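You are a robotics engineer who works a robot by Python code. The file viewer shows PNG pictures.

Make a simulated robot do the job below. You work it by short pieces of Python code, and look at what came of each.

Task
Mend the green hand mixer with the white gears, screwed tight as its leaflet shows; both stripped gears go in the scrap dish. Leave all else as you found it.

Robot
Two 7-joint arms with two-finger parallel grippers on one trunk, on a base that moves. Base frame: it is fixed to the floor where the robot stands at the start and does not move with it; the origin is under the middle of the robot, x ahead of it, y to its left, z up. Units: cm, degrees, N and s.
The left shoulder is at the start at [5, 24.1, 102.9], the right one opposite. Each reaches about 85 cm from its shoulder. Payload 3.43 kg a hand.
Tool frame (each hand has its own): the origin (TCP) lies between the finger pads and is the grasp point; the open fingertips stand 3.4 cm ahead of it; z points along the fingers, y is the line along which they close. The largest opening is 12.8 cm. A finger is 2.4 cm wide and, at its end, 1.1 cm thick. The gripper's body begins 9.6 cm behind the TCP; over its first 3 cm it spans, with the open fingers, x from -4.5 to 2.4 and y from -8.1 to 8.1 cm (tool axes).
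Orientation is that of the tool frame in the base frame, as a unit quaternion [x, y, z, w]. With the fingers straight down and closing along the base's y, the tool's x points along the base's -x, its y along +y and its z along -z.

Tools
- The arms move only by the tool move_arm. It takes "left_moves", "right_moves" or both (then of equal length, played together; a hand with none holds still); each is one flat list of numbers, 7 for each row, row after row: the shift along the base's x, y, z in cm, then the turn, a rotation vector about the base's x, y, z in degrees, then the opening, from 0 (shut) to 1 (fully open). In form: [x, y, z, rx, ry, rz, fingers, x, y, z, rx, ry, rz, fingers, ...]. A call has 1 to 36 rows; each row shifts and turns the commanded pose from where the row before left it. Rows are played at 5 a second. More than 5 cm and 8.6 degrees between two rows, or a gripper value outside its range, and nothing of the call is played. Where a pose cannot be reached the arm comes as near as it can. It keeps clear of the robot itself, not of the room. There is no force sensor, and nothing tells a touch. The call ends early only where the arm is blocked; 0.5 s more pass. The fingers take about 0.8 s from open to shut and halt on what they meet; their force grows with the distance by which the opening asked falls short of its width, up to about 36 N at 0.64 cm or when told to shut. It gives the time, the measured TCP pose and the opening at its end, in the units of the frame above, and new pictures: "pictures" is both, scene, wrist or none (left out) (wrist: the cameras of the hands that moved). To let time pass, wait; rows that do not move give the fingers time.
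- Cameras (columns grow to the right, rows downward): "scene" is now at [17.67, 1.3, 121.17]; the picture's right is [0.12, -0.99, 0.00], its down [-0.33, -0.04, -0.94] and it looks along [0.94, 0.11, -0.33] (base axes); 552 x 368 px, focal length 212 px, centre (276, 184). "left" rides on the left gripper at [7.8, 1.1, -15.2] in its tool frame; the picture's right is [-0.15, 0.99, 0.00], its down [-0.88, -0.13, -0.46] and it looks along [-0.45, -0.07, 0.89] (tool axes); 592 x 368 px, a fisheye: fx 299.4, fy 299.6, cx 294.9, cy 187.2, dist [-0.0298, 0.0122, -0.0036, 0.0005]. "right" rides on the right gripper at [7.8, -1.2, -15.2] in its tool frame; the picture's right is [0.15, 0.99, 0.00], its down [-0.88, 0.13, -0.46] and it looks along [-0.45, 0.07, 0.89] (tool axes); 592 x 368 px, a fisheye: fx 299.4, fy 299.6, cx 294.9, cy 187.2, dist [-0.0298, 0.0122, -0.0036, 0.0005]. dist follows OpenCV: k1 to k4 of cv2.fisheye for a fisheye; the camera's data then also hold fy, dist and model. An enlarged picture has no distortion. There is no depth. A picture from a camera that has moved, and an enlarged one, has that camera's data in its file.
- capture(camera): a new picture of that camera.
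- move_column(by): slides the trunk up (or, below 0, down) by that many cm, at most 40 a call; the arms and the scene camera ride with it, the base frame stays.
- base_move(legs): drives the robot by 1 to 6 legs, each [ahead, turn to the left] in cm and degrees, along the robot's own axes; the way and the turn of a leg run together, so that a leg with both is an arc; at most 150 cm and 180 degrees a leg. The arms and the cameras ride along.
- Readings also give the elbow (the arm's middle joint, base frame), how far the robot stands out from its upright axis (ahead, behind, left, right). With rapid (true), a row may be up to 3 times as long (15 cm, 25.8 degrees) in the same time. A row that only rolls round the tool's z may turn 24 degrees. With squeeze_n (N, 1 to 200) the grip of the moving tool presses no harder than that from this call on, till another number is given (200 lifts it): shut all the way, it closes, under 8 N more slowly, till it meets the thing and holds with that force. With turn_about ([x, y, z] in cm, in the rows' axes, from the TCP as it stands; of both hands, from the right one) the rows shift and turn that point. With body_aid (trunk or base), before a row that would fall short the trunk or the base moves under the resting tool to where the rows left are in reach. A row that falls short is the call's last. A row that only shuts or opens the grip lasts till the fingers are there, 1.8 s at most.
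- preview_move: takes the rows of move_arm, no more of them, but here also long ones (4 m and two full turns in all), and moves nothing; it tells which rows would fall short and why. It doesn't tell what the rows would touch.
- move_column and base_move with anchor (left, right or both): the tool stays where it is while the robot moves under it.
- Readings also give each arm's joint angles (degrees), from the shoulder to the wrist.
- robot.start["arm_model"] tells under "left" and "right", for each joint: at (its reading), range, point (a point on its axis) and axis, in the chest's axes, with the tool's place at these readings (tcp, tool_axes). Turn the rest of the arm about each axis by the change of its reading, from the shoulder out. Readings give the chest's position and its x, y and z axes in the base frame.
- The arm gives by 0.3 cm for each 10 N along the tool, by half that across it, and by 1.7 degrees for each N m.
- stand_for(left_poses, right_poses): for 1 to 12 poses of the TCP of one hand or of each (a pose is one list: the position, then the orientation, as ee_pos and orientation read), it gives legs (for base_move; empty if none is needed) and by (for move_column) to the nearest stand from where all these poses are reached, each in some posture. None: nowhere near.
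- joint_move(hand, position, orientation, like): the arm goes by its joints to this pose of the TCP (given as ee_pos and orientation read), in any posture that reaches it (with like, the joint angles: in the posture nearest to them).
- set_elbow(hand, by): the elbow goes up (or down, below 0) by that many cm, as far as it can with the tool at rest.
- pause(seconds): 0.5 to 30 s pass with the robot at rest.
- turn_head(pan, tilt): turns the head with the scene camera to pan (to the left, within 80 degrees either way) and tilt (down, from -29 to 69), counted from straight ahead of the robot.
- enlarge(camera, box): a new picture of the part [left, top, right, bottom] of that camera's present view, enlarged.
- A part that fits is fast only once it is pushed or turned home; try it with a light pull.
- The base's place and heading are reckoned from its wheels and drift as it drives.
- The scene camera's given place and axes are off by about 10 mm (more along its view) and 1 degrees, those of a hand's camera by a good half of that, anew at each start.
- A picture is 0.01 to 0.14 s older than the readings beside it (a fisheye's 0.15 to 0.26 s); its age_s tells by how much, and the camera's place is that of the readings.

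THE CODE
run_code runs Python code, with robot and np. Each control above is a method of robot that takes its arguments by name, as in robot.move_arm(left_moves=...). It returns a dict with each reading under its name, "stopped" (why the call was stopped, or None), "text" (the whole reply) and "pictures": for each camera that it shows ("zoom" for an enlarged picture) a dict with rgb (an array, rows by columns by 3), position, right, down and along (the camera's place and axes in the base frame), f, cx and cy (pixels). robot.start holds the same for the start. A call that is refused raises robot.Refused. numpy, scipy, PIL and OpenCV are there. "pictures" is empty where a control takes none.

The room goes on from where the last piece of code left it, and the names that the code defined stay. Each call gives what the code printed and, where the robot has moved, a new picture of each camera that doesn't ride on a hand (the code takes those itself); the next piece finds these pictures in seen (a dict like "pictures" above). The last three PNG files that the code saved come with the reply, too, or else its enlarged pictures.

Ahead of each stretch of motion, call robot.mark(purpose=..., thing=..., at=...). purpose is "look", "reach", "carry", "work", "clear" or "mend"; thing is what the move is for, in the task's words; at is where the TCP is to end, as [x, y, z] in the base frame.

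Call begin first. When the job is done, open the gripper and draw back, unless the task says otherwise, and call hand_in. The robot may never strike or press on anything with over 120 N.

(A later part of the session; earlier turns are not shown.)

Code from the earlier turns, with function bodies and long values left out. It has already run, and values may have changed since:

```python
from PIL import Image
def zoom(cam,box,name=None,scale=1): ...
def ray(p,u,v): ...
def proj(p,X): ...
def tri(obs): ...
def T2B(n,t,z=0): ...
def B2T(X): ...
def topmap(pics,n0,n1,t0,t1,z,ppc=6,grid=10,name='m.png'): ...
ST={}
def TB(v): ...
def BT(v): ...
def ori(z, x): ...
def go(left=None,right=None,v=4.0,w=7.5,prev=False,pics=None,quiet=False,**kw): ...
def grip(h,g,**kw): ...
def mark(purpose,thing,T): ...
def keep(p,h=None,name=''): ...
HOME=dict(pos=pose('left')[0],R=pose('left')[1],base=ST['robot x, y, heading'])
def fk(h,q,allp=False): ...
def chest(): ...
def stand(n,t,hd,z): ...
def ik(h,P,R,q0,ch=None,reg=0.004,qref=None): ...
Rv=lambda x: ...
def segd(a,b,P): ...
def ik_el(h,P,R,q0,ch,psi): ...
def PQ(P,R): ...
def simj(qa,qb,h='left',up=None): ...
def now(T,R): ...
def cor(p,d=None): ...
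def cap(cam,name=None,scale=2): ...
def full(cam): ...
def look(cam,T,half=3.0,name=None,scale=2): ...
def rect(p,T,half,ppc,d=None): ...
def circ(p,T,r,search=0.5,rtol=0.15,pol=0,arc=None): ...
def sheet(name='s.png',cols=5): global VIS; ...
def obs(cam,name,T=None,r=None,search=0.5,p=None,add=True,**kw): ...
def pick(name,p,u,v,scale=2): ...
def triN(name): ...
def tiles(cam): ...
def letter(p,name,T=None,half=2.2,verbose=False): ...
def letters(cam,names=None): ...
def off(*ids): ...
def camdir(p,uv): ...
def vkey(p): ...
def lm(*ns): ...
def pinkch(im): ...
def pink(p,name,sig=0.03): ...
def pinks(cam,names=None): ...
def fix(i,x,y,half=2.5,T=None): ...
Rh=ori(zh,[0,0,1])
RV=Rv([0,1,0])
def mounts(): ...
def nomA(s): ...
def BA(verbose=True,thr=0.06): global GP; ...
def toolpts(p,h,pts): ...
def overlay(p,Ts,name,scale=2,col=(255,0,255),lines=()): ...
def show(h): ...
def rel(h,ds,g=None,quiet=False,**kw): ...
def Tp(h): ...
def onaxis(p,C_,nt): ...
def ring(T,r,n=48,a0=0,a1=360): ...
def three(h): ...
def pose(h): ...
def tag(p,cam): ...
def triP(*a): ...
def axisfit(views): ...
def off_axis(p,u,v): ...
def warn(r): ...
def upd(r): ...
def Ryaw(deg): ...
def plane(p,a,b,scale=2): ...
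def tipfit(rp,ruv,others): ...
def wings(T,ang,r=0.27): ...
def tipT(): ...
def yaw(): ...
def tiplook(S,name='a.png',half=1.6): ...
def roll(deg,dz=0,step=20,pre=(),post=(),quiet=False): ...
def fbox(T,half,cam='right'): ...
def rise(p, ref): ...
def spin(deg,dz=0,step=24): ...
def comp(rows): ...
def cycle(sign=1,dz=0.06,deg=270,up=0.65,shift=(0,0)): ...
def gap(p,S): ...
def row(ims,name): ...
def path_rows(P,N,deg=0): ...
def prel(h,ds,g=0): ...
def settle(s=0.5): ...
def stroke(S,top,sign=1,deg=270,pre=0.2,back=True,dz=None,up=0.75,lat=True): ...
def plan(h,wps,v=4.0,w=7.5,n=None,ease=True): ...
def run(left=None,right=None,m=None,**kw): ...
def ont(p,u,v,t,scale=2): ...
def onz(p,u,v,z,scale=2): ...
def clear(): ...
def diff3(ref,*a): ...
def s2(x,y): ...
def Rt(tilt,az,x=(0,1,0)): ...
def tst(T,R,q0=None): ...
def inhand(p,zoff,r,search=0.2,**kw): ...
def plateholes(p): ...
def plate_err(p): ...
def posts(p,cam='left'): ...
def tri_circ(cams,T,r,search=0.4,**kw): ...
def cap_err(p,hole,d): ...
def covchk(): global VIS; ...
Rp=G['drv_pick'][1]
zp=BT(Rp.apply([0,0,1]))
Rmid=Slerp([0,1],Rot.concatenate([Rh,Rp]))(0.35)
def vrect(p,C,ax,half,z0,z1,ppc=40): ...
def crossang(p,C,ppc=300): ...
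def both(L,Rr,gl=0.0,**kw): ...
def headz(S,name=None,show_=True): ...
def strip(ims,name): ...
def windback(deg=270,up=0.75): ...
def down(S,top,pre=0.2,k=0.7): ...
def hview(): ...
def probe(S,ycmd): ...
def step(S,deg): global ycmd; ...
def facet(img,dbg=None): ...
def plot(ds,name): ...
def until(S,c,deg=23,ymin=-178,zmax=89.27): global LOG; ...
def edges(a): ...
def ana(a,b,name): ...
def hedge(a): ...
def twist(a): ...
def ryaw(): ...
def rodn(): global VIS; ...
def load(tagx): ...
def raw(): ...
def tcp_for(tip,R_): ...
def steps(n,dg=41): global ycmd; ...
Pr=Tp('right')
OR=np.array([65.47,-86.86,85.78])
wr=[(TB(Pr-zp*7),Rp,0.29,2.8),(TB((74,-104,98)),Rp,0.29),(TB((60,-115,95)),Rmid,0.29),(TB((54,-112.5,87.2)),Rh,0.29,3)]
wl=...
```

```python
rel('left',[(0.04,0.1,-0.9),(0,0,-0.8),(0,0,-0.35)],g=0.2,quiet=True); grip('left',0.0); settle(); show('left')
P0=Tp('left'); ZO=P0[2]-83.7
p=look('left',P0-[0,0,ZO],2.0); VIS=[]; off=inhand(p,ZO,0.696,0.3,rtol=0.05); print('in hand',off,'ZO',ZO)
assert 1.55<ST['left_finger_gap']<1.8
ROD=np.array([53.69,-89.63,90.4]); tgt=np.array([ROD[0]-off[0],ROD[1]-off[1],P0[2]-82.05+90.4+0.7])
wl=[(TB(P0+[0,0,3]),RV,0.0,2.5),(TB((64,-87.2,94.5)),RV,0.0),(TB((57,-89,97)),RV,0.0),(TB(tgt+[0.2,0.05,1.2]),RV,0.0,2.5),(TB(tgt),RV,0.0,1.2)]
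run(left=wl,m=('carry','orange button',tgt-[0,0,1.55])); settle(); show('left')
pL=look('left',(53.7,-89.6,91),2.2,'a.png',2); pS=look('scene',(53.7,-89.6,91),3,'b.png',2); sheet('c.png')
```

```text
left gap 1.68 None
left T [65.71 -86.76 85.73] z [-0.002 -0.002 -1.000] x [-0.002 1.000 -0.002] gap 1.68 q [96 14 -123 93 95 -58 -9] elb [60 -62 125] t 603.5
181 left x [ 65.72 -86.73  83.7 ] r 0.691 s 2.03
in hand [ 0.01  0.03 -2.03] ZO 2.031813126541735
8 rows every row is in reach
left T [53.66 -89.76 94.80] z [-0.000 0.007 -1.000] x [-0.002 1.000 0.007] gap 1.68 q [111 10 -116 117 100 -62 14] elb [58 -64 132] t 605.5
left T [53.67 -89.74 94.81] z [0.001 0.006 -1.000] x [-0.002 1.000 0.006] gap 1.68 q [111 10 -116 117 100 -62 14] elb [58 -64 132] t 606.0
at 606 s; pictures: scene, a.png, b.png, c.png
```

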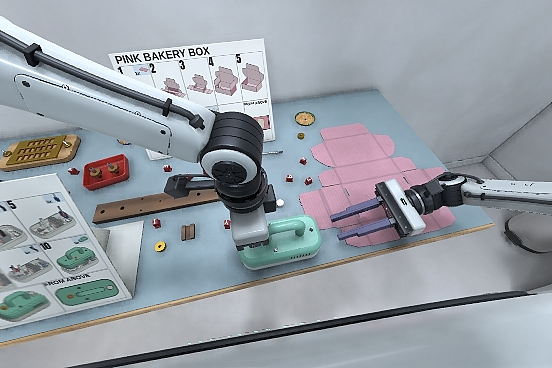

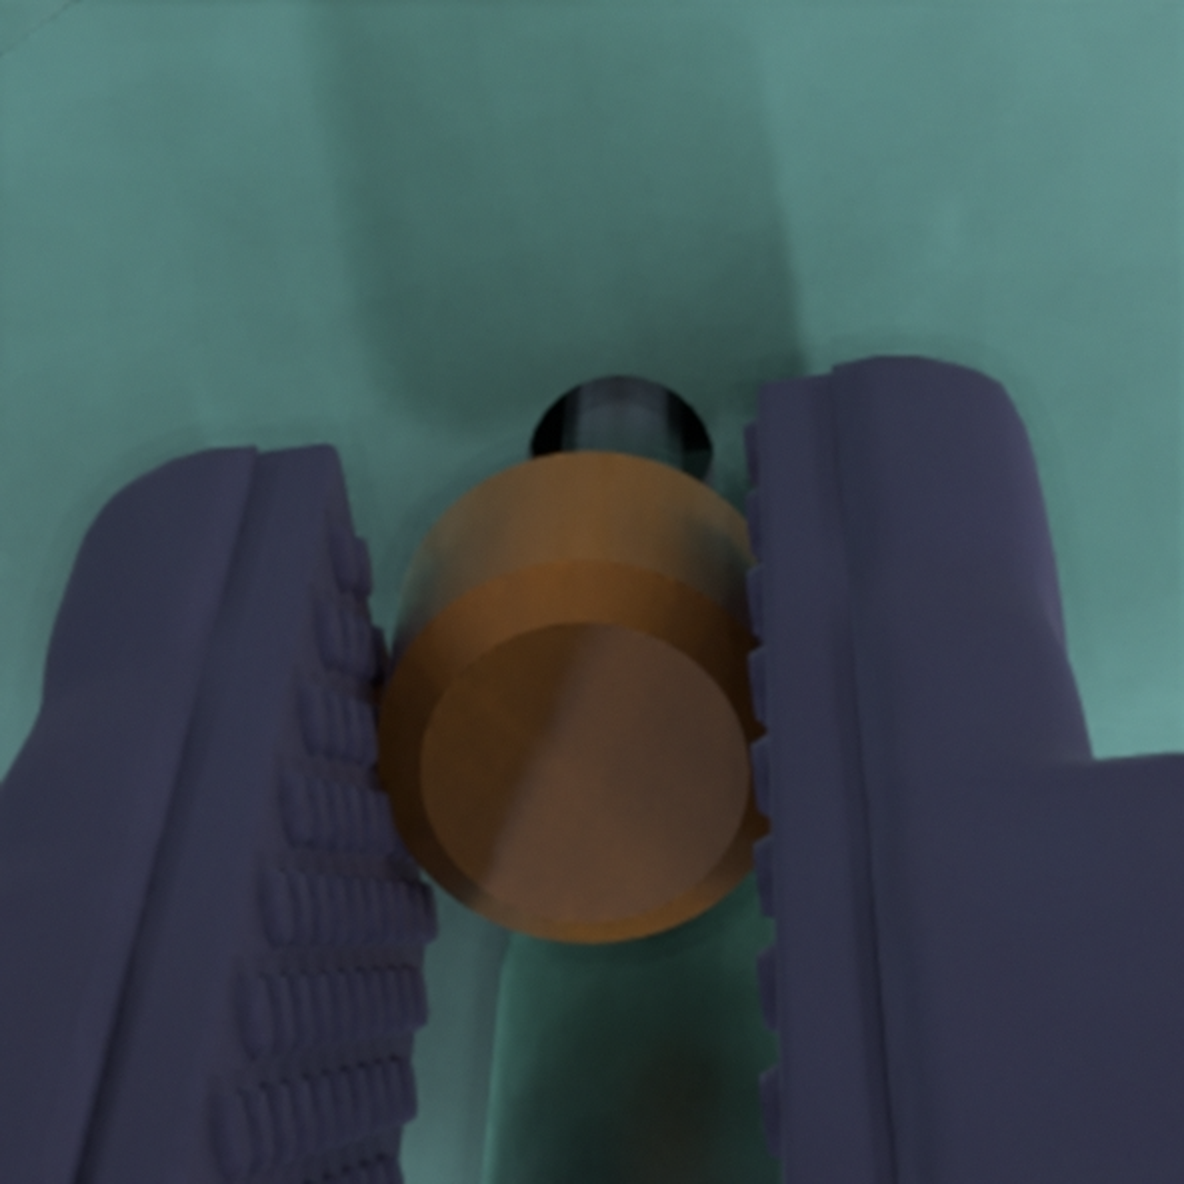

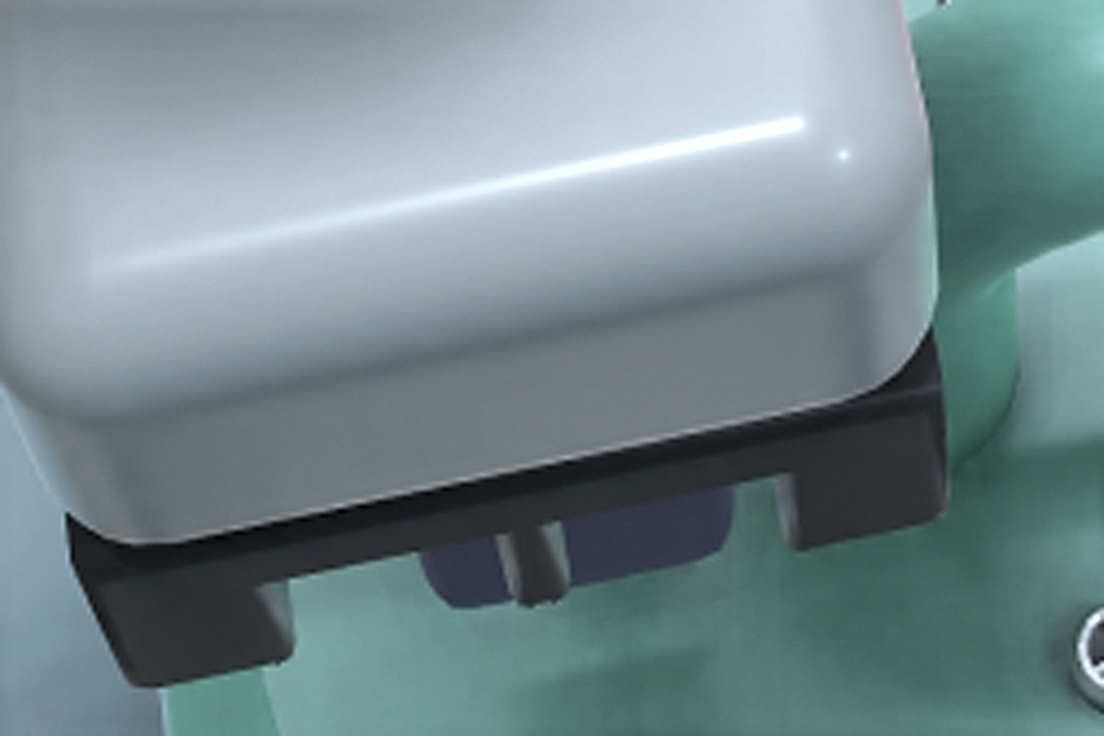

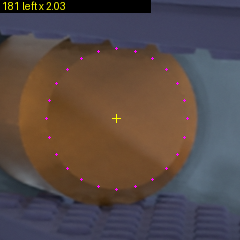

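```python
VIS=[]; P=Tp('left')
hole=obs('left','hole',(53.7,-89.6,89.0),0.458,0.25,p=pL,add=False,arc=(100,260),rtol=0.02)
topc=obs('left','top',P-[0,0,ZO],0.693,0.2,p=pL,add=False,rtol=0.03)
rim=obs('left','rim',P-[0,0,3.68],0.87,0.2,p=pL,add=False,rtol=0.04,arc=(125,235))
sheet('c.png')
im=Image.fromarray(rect(pL,(53.7,-89.6,89.2),1.0,300)); im.save('a.png')
print(onz(pL,567,425,89.3),onz(pL,681,425,89.3))
```

```text
181 left hole [ 53.77 -89.7   89.  ] r 0.453 s 3.83
181 left top [ 53.68 -89.69  92.78] r 0.688 s 2.39
181 left rim [ 53.67 -89.72  91.13] r 0.874 s 3.63
[ 53.56 -89.37  89.3 ] [ 54.11 -89.45  89.3 ]
at 606 s; pictures: c.png, a.png
```

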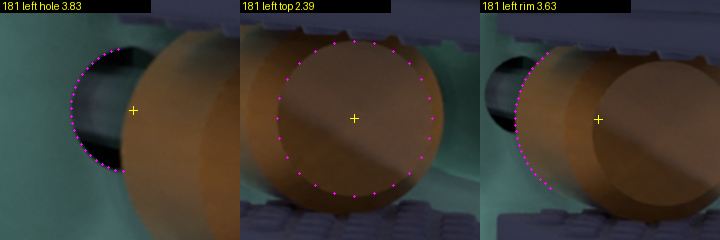

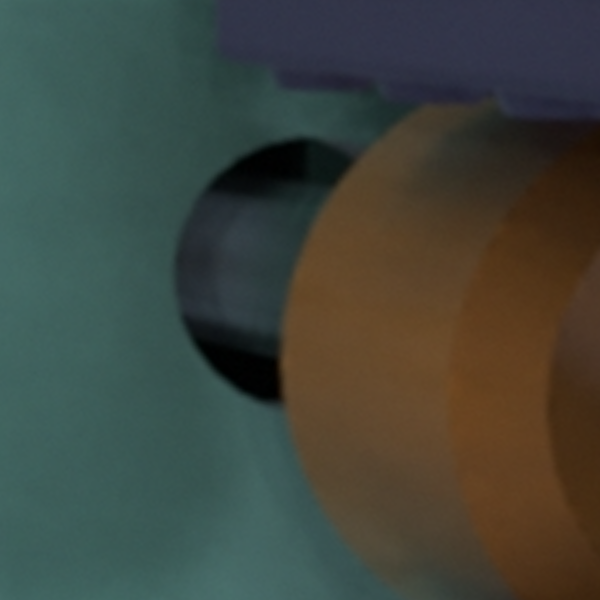

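```python
mark('work','orange button',(53.77,-89.78,93.2))
rel('left',[(0.08,-0.03,-0.3),(0,0,-0.4),(0,0,-0.35),(0,0,0)]); settle(); show('left')
P=Tp('left'); pL=look('left',(53.7,-89.6,90.5),2.2,'a.png',2); VIS=[]
topc=obs('left','top',P-[0,0,ZO],0.693,0.2,p=pL,add=False,rtol=0.03); print('in hand',topc-P,'rim z',P[2]-3.68)
print(tri_circ(['right'],(53.7,-102.8,90.25),0.15,0.3)); sheet('c.png')
```

```text
left T [53.72 -89.73 93.81] z [-0.000 0.007 -1.000] x [-0.003 1.000 0.007] gap 1.68 q [110 10 -117 117 98 -61 14] elb [58 -64 132] t 606.9
left T [53.71 -89.73 93.83] z [0.000 0.006 -1.000] x [-0.002 1.000 0.006] gap 1.68 q [110 10 -117 117 98 -61 14] elb [58 -64 132] t 607.4
181 left top [ 53.72 -89.68  91.79] r 0.688 s 2.49
in hand [ 0.01  0.05 -2.03] rim z 90.14510688967106
181 right c [  53.78 -102.91   90.25] r 0.147 s 2.59
None
at 607 s; pictures: scene, a.png, c.png
```

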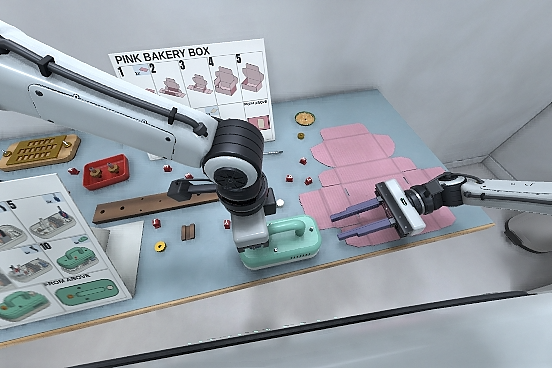

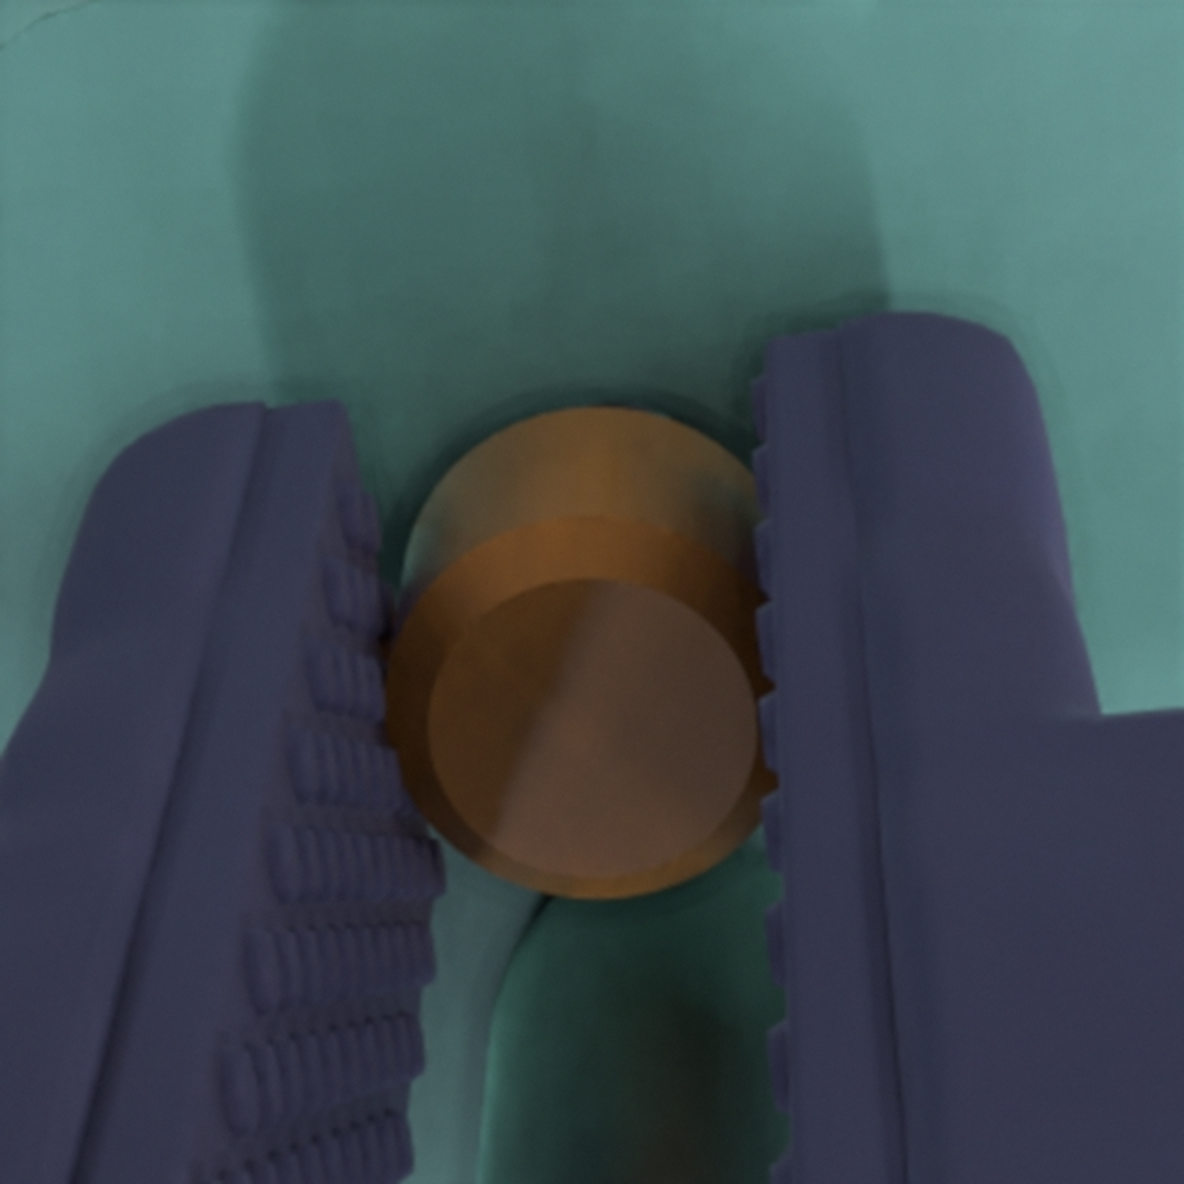

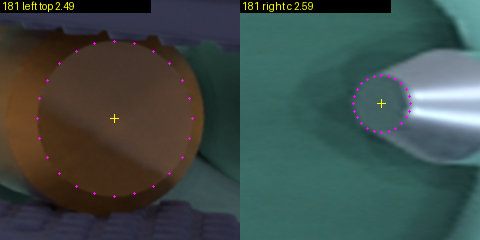

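```python
z0=Tp('left')[2]
rel('left',[(0.02,-0.02,-0.3),(0,0,-0.3),(0,0,0)],quiet=True); print('cmd',round(z0-0.6,2),Tp('left'))
rel('left',[(0,0,-0.25),(0,0,-0.2),(0,0,0)],quiet=True); settle(); print('cmd',round(z0-1.05,2),Tp('left'))
P=Tp('left'); pL=look('left',(53.7,-89.6,90.5),2.2,'a.png',2); VIS=[]
topc=obs('left','top',P-[0,0,ZO],0.693,0.3,p=pL,add=False,rtol=0.03); print('in hand',topc-P,'rim z',P[2]-3.68)
look('right',(53.7,-89.6,90.3),3,'b.png',2)
```

```text
cmd 93.23 [ 53.75 -89.74  93.23]
cmd 92.78 [ 53.78 -89.78  93.21]
181 left top [ 53.8  -89.73  91.17] r 0.688 s 2.53
in hand [ 0.01  0.05 -2.03] rim z 89.52561087698041
at 609 s; pictures: scene, a.png, b.png
```

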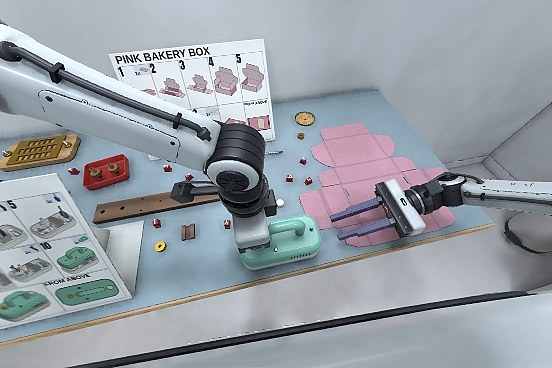

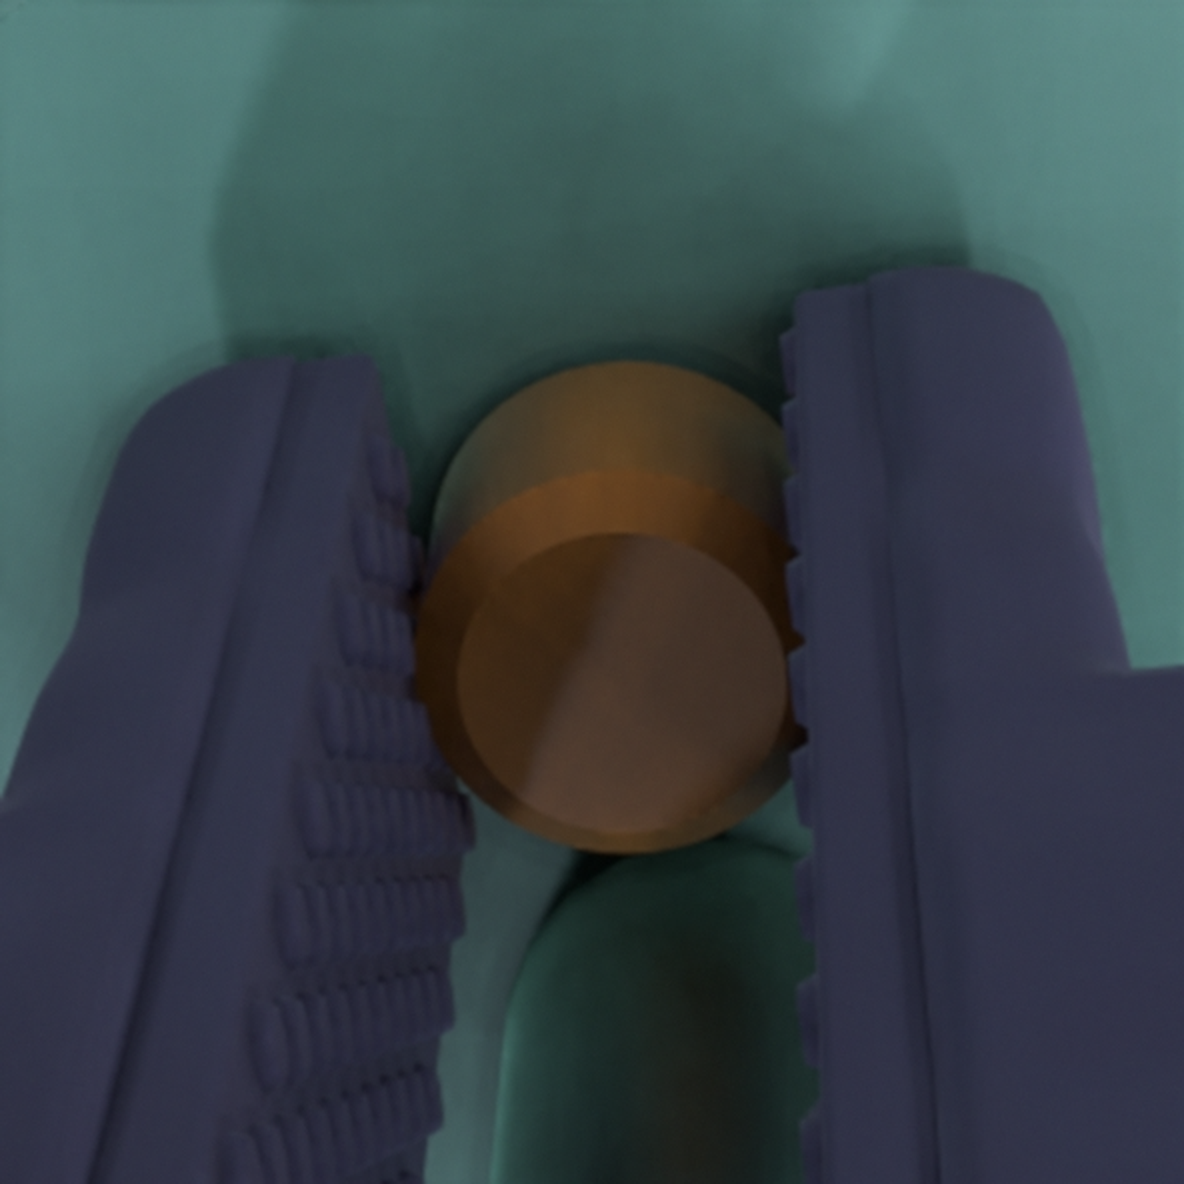

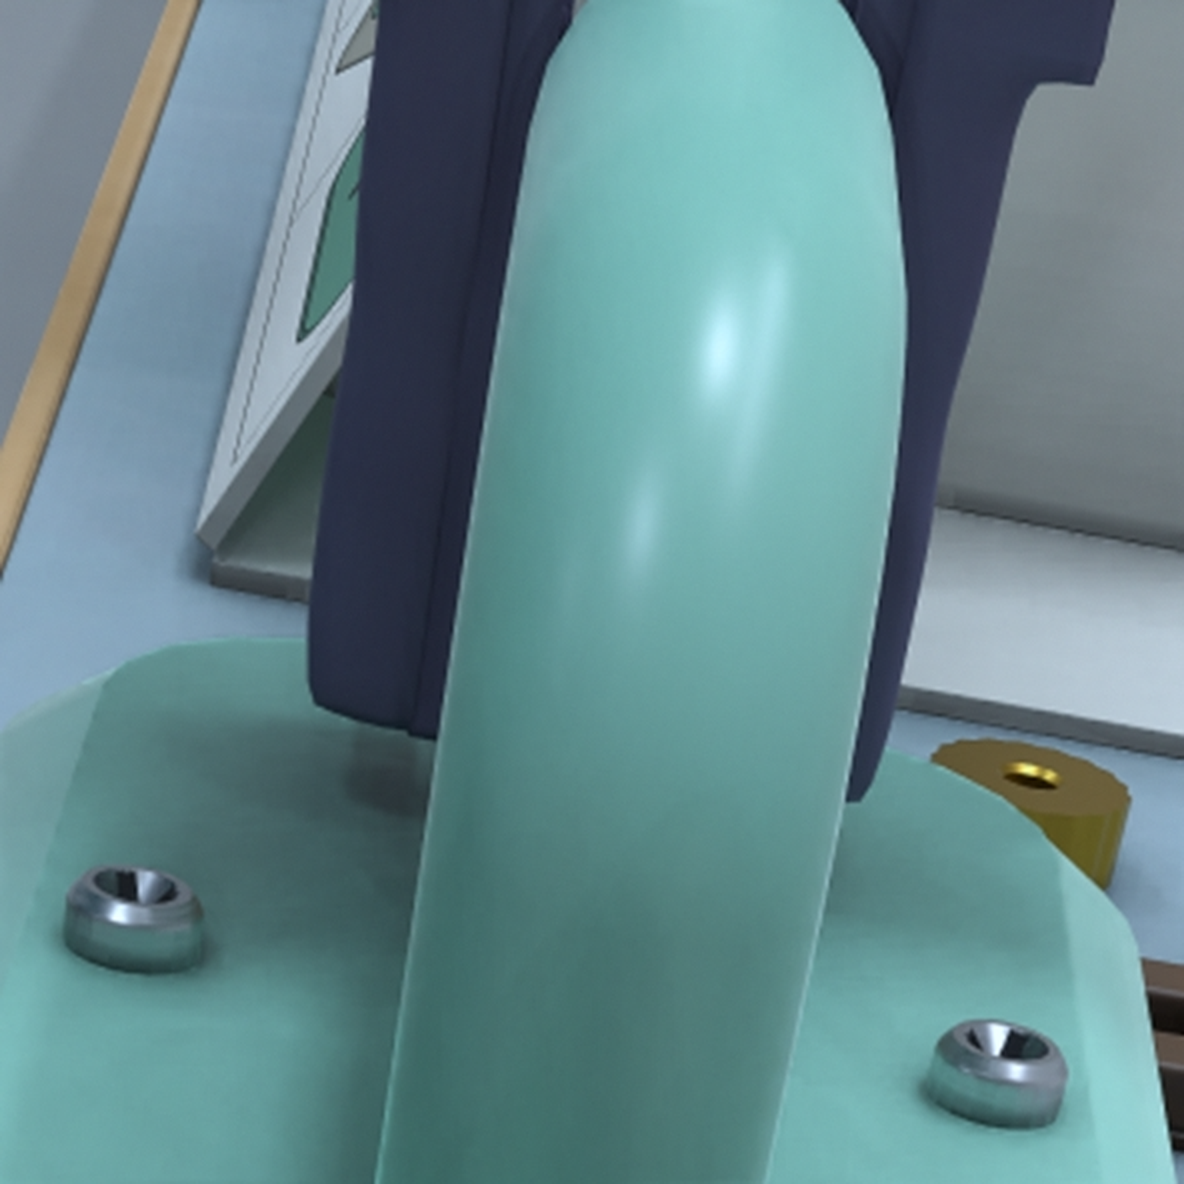

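```python
mark('clear','orange button',(54,-89.5,98))
rel('left',[(0,0,0.4)],quiet=True); grip('left',0.22)
P=Tp('left'); WH=np.array([65.38,-98.3,85.75])
wl=[(TB(P+[0,0.1,3.2]),RV,0.24,2.2),(TB((59,-90,99)),RV,0.28),(TB((64.5,-96.5,95)),RV,0.28),(TB((65.38,-98.3,90.5)),RV,0.28,3),(TB((65.38,-98.3,87.7)),RV,0.28,2.0)]
run(left=wl,m=('reach','white knob',WH))
settle(); show('left')
VIS=[]; c=obs('left','wh',(65.35,-98.25,83.6),0.96,0.4,add=False,rtol=0.05); sheet('c.png'); cap('left','a.png'); look('scene',(53.7,-91,90),5,'b.png',2)
```

```text
left gap 2.8 None
10 rows every row is in reach
left T [65.33 -98.36 87.70] z [0.001 -0.001 -1.000] x [-0.003 1.000 -0.001] gap 3.59 q [94 -5 -118 76 102 -64 -9] elb [59 -72 124] t 612.9
left T [65.35 -98.36 87.76] z [0.002 -0.003 -1.000] x [-0.003 1.000 -0.003] gap 3.59 q [94 -5 -117 76 102 -64 -9] elb [59 -72 124] t 613.4
181 left wh [ 65.41 -98.28  83.6 ] r 0.978 s 2.4
at 613 s; pictures: scene, c.png, a.png, b.png
```

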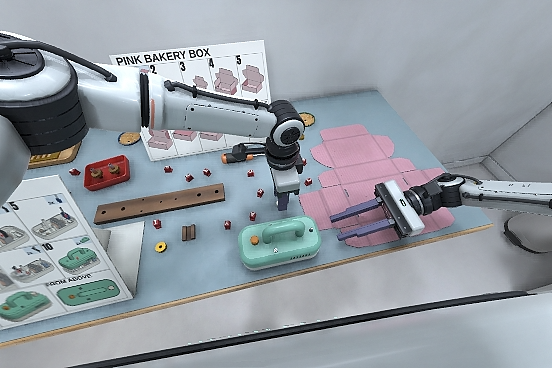

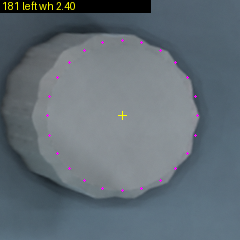

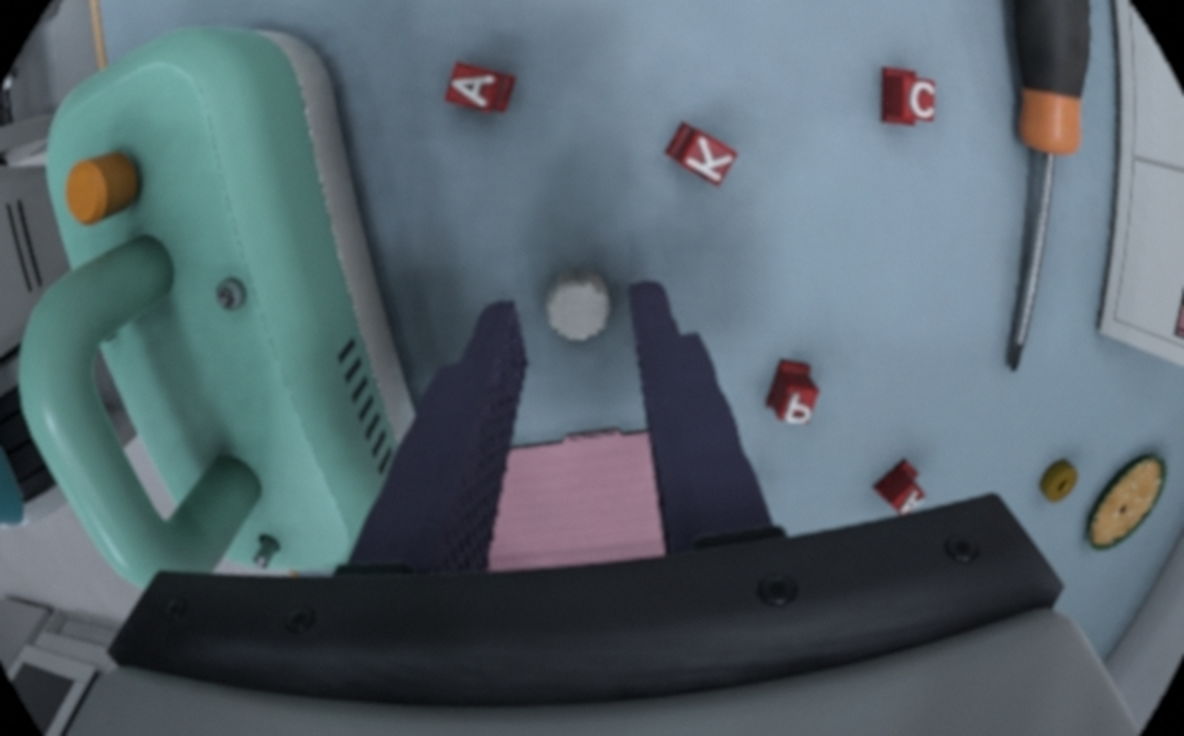

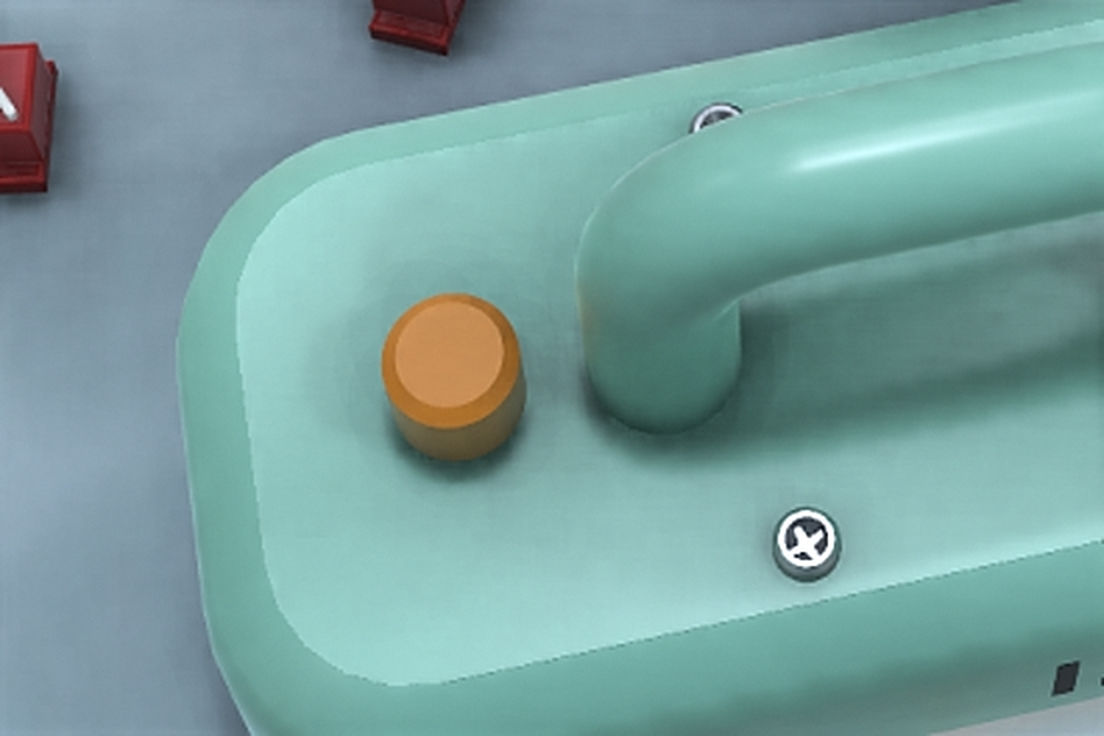

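```python
rel('left',[(0.02,0.0,-0.9),(0,0,-0.75),(0,0,-0.35)],g=0.23,quiet=True); grip('left',0.0); settle(); show('left')
P0=Tp('left'); ZW=P0[2]-83.6; RIM=P0[2]-82.05
p=look('left',P0-[0,0,ZW],2.0); VIS=[]; off=inhand(p,ZW,0.97,0.3,rtol=0.04); print('in hand',off,'ZW',ZW,'RIM',RIM)
assert 1.95<ST['left_finger_gap']<2.25
SW=np.array([53.7,-102.9,90.25]); tgt=np.array([SW[0]-off[0],SW[1]-off[1],SW[2]+RIM+0.7])
wl=[(TB(P0+[0,0,3]),RV,0.0,2.5),(TB((64.5,-100,94)),RV,0.0),(TB((59,-103.3,96.6)),RV,0.0),(TB(tgt+[0.25,-0.1,1.2]),RV,0.0,2.5),(TB(tgt),RV,0.0,1.2)]
run(left=wl,m=('carry','white knob',tgt-[0,0,1.85])); settle(); show('left')
pL=look('left',(53.7,-102.9,91),2.2,'a.png',2); pR=look('right',(53.7,-102.9,90.6),2.2,'b.png',2); sheet('c.png')
```

```text
left gap 2.11 None
left T [65.39 -98.35 85.72] z [0.000 -0.001 -1.000] x [-0.003 1.000 -0.001] gap 2.11 q [92 -5 -118 74 100 -63 -9] elb [59 -72 122] t 615.6
181 left x [ 65.41 -98.2   83.6 ] r 0.964 s 3.12
in hand [ 0.01  0.15 -2.12] ZW 2.1230358618776393 RIM 3.6730358618776364
9 rows every row is in reach
left T [53.62 -103.15 94.58] z [-0.000 -0.002 -1.000] x [-0.004 1.000 -0.002] gap 2.11 q [106 -12 -111 92 106 -66 12] elb [57 -76 130] t 617.9
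left T [53.63 -103.13 94.60] z [-0.000 -0.002 -1.000] x [-0.003 1.000 -0.002] gap 2.11 q [106 -12 -111 92 106 -66 12] elb [57 -75 130] t 618.4
at 618 s; pictures: scene, a.png, b.png, c.png
```

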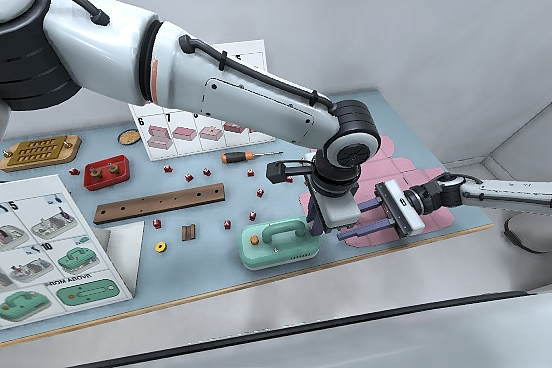

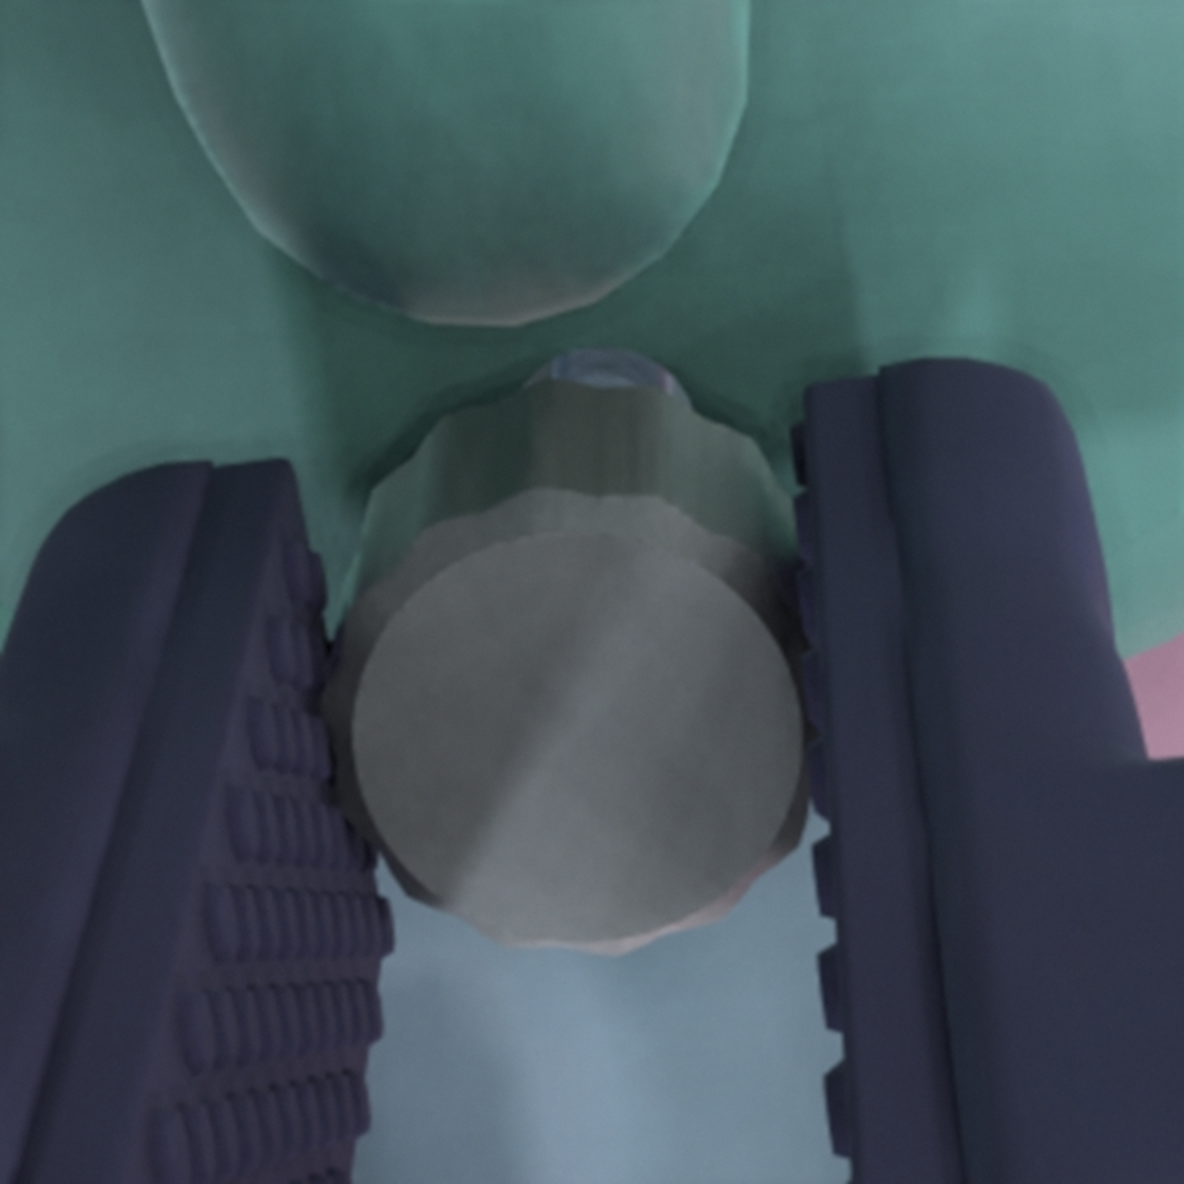

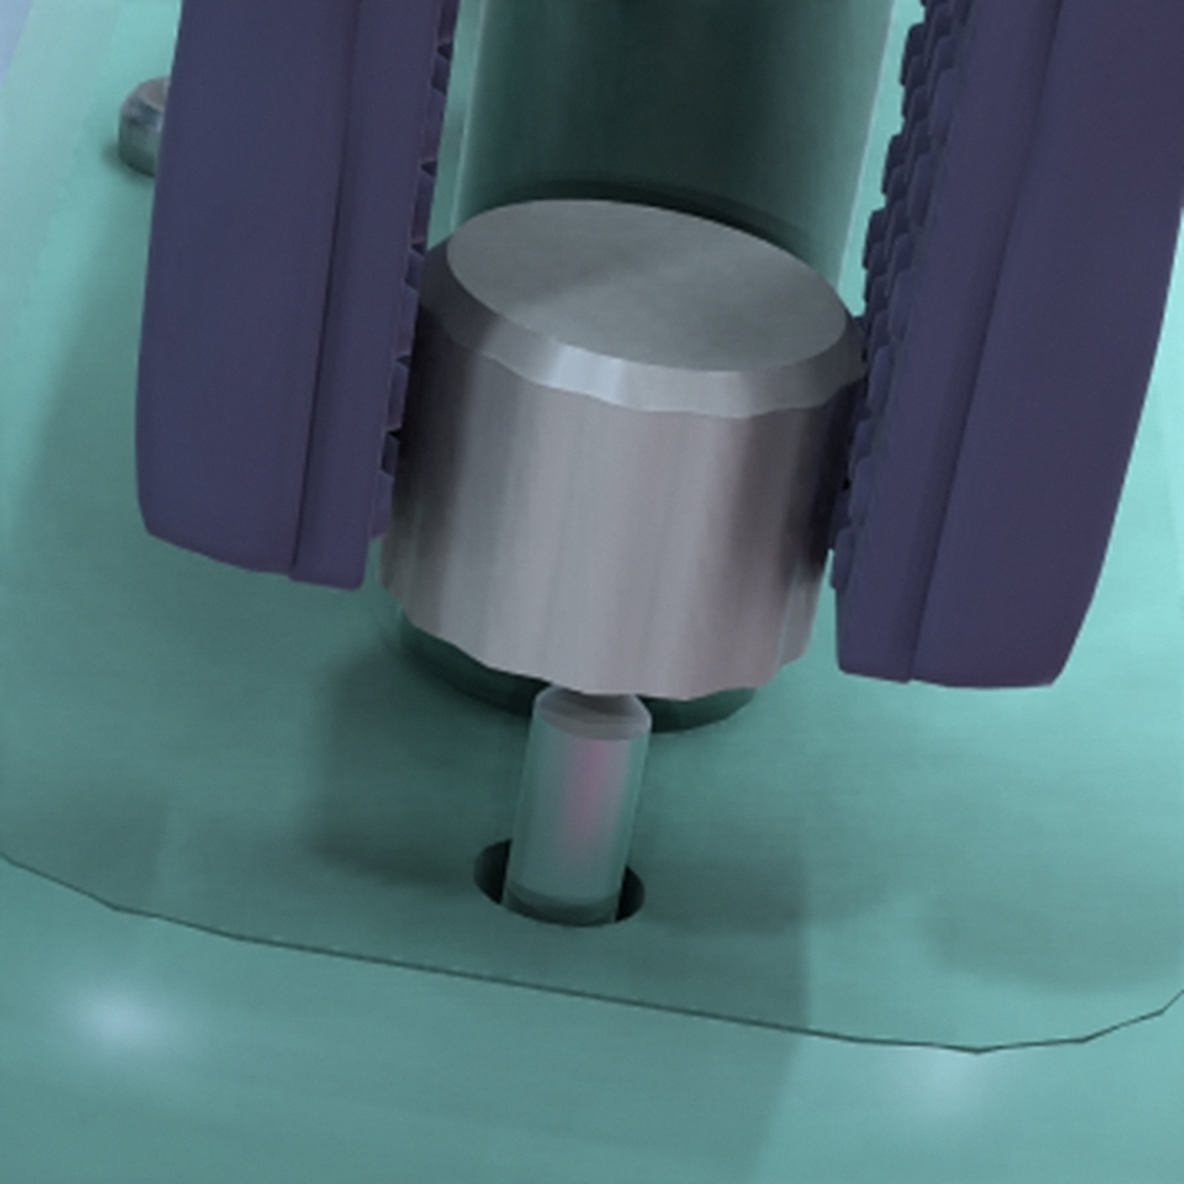

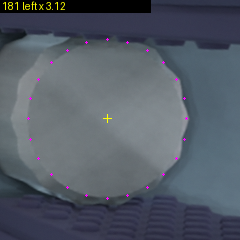

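```python
VIS=[]; P=Tp('left')
hole=obs('left','hole',(53.7,-102.85,89.0),0.458,0.25,p=pL,add=False,arc=(125,225),rtol=0.01)
topc=obs('left','top',P-[0,0,ZW],0.96,0.25,p=pL,add=False,rtol=0.02,arc=(70,290))
hR=obs('right','hole',(53.75,-102.85,89.0),0.458,0.35,p=pR,add=False,arc=(-90,90),rtol=0.03)
tR=obs('right','top',P-[0,0,ZW]+[0.1,0.15,0],0.96,0.4,p=pR,add=False,rtol=0.03)
print('shaft by right',ont(pR,592,715,-102.88), 'knob rim mid',ont(pR,596,615,-102.98))
pS=look('scene',(53.7,-102.9,90.5),2.5,'a.png',2)
sheet('c.png'); vrect(pR,(53.75,-102.9),(1,0),1.6,88.6,93.2,200).save('b.png')
```

```text
181 left hole [  53.68 -102.88   89.  ] r 0.463 s 2.01
181 left top [  53.63 -102.96   92.48] r 0.943 s 3.34
181 right hole [  53.78 -102.61   89.  ] r 0.456 s 3.85
181 right top [  53.72 -103.33   92.48] r 0.957 s 2.08
shaft by right [  53.79 -102.88   90.07] knob rim mid [  53.72 -102.98   90.62]
at 618 s; pictures: a.png, c.png, b.png
```

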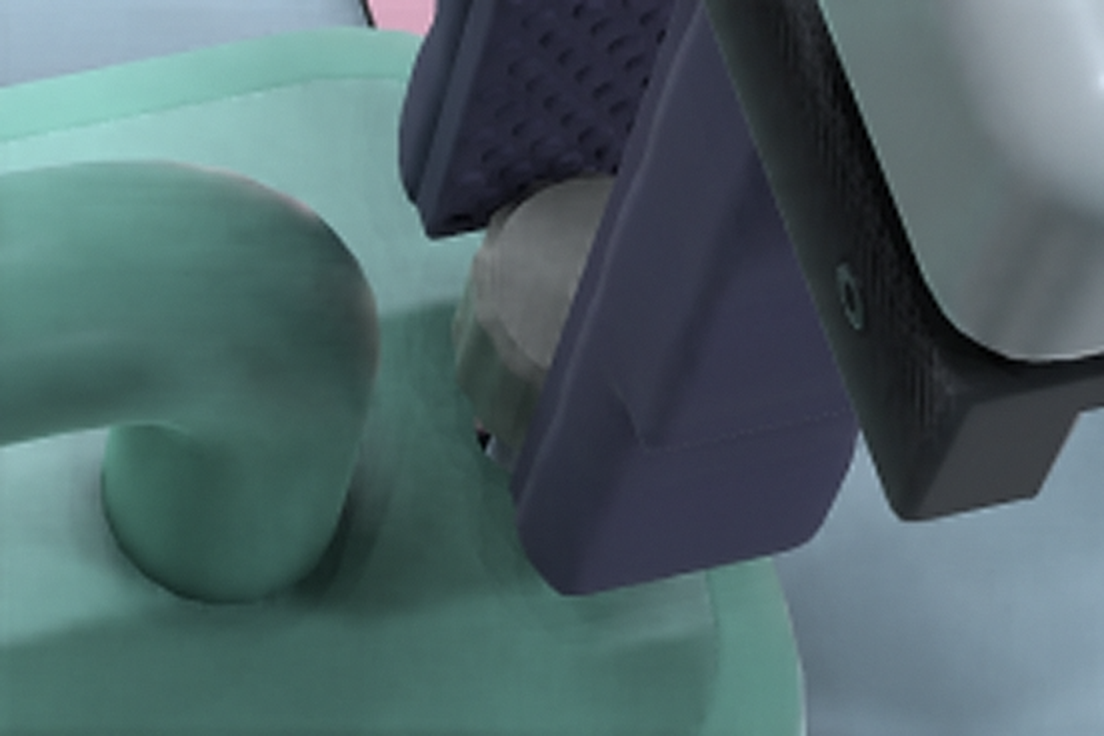

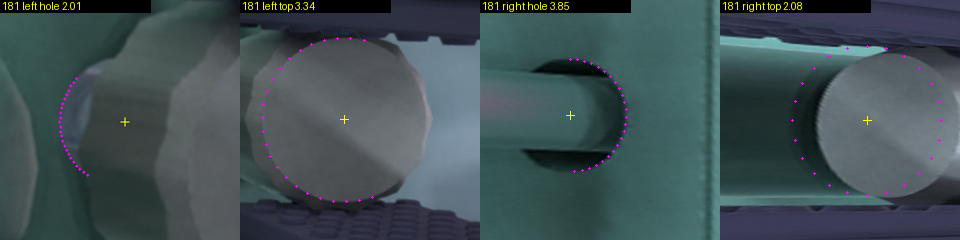

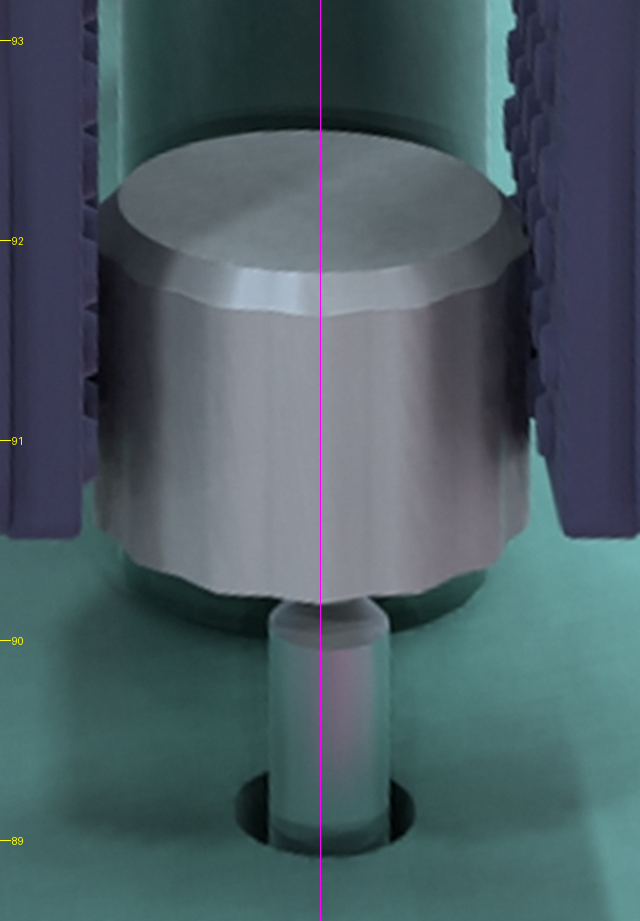

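```python
VIS=[]
tR=obs('right','top',(53.7,-102.95,92.22),0.955,0.2,p=pR,add=False,rtol=0.03)
f=lambda *a:(lambda X,e:(BT(X),e))(*tri([(cor(p),*proj(cor(p),TB(c))[0]) for p,c in a]))
K,e=f((pR,tR),(pL,topc)); print('knob top',K,e)
Hh,e=f((pR,hR),(pL,hole)); print('hole',Hh,e); print(K-Hh); sheet('c.png')
```

```text
181 right top [  53.7  -102.93   92.22] r 0.955 s 4.17
knob top [  53.65 -103.05   92.27] [0.04, 0.04]
hole [  53.73 -102.84   89.12] [0.04, 0.04]
[-0.08 -0.21  3.14]
at 618 s; pictures: c.png
```

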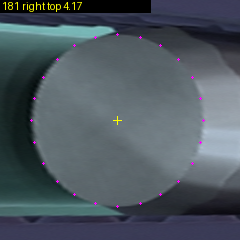

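```python
mark('work','white knob',(53.72,-102.98,93.1))
rel('left',[(0.085,0.13,-0.1),(0,0,-0.3),(0,0,-0.35),(0,0,0)]); settle(); show('left')
pR=look('right',(53.7,-102.9,90.3),2.2); vrect(pR,(53.75,-102.9),(1,0),1.6,88.6,93.2,200).save('b.png')
P=Tp('left'); pL=look('left',(53.7,-102.9,90.5),2.2,'a.png',2); VIS=[]
topc=obs('left','top',P-[0,0,ZW],0.96,0.25,p=pL,add=False,rtol=0.02,arc=(70,290)); print(topc-P)
```

```text
left T [53.72 -103.05 93.82] z [0.001 -0.002 -1.000] x [-0.003 1.000 -0.002] gap 2.11 q [105 -12 -112 92 105 -65 12] elb [58 -76 129] t 619.3
left T [53.69 -103.04 93.81] z [0.000 -0.002 -1.000] x [-0.003 1.000 -0.002] gap 2.11 q [105 -12 -112 92 105 -65 12] elb [58 -76 129] t 619.8
181 left top [  53.69 -102.86   91.69] r 0.943 s 3.29
[ 0.    0.18 -2.12]
at 620 s; pictures: scene, b.png, a.png
```

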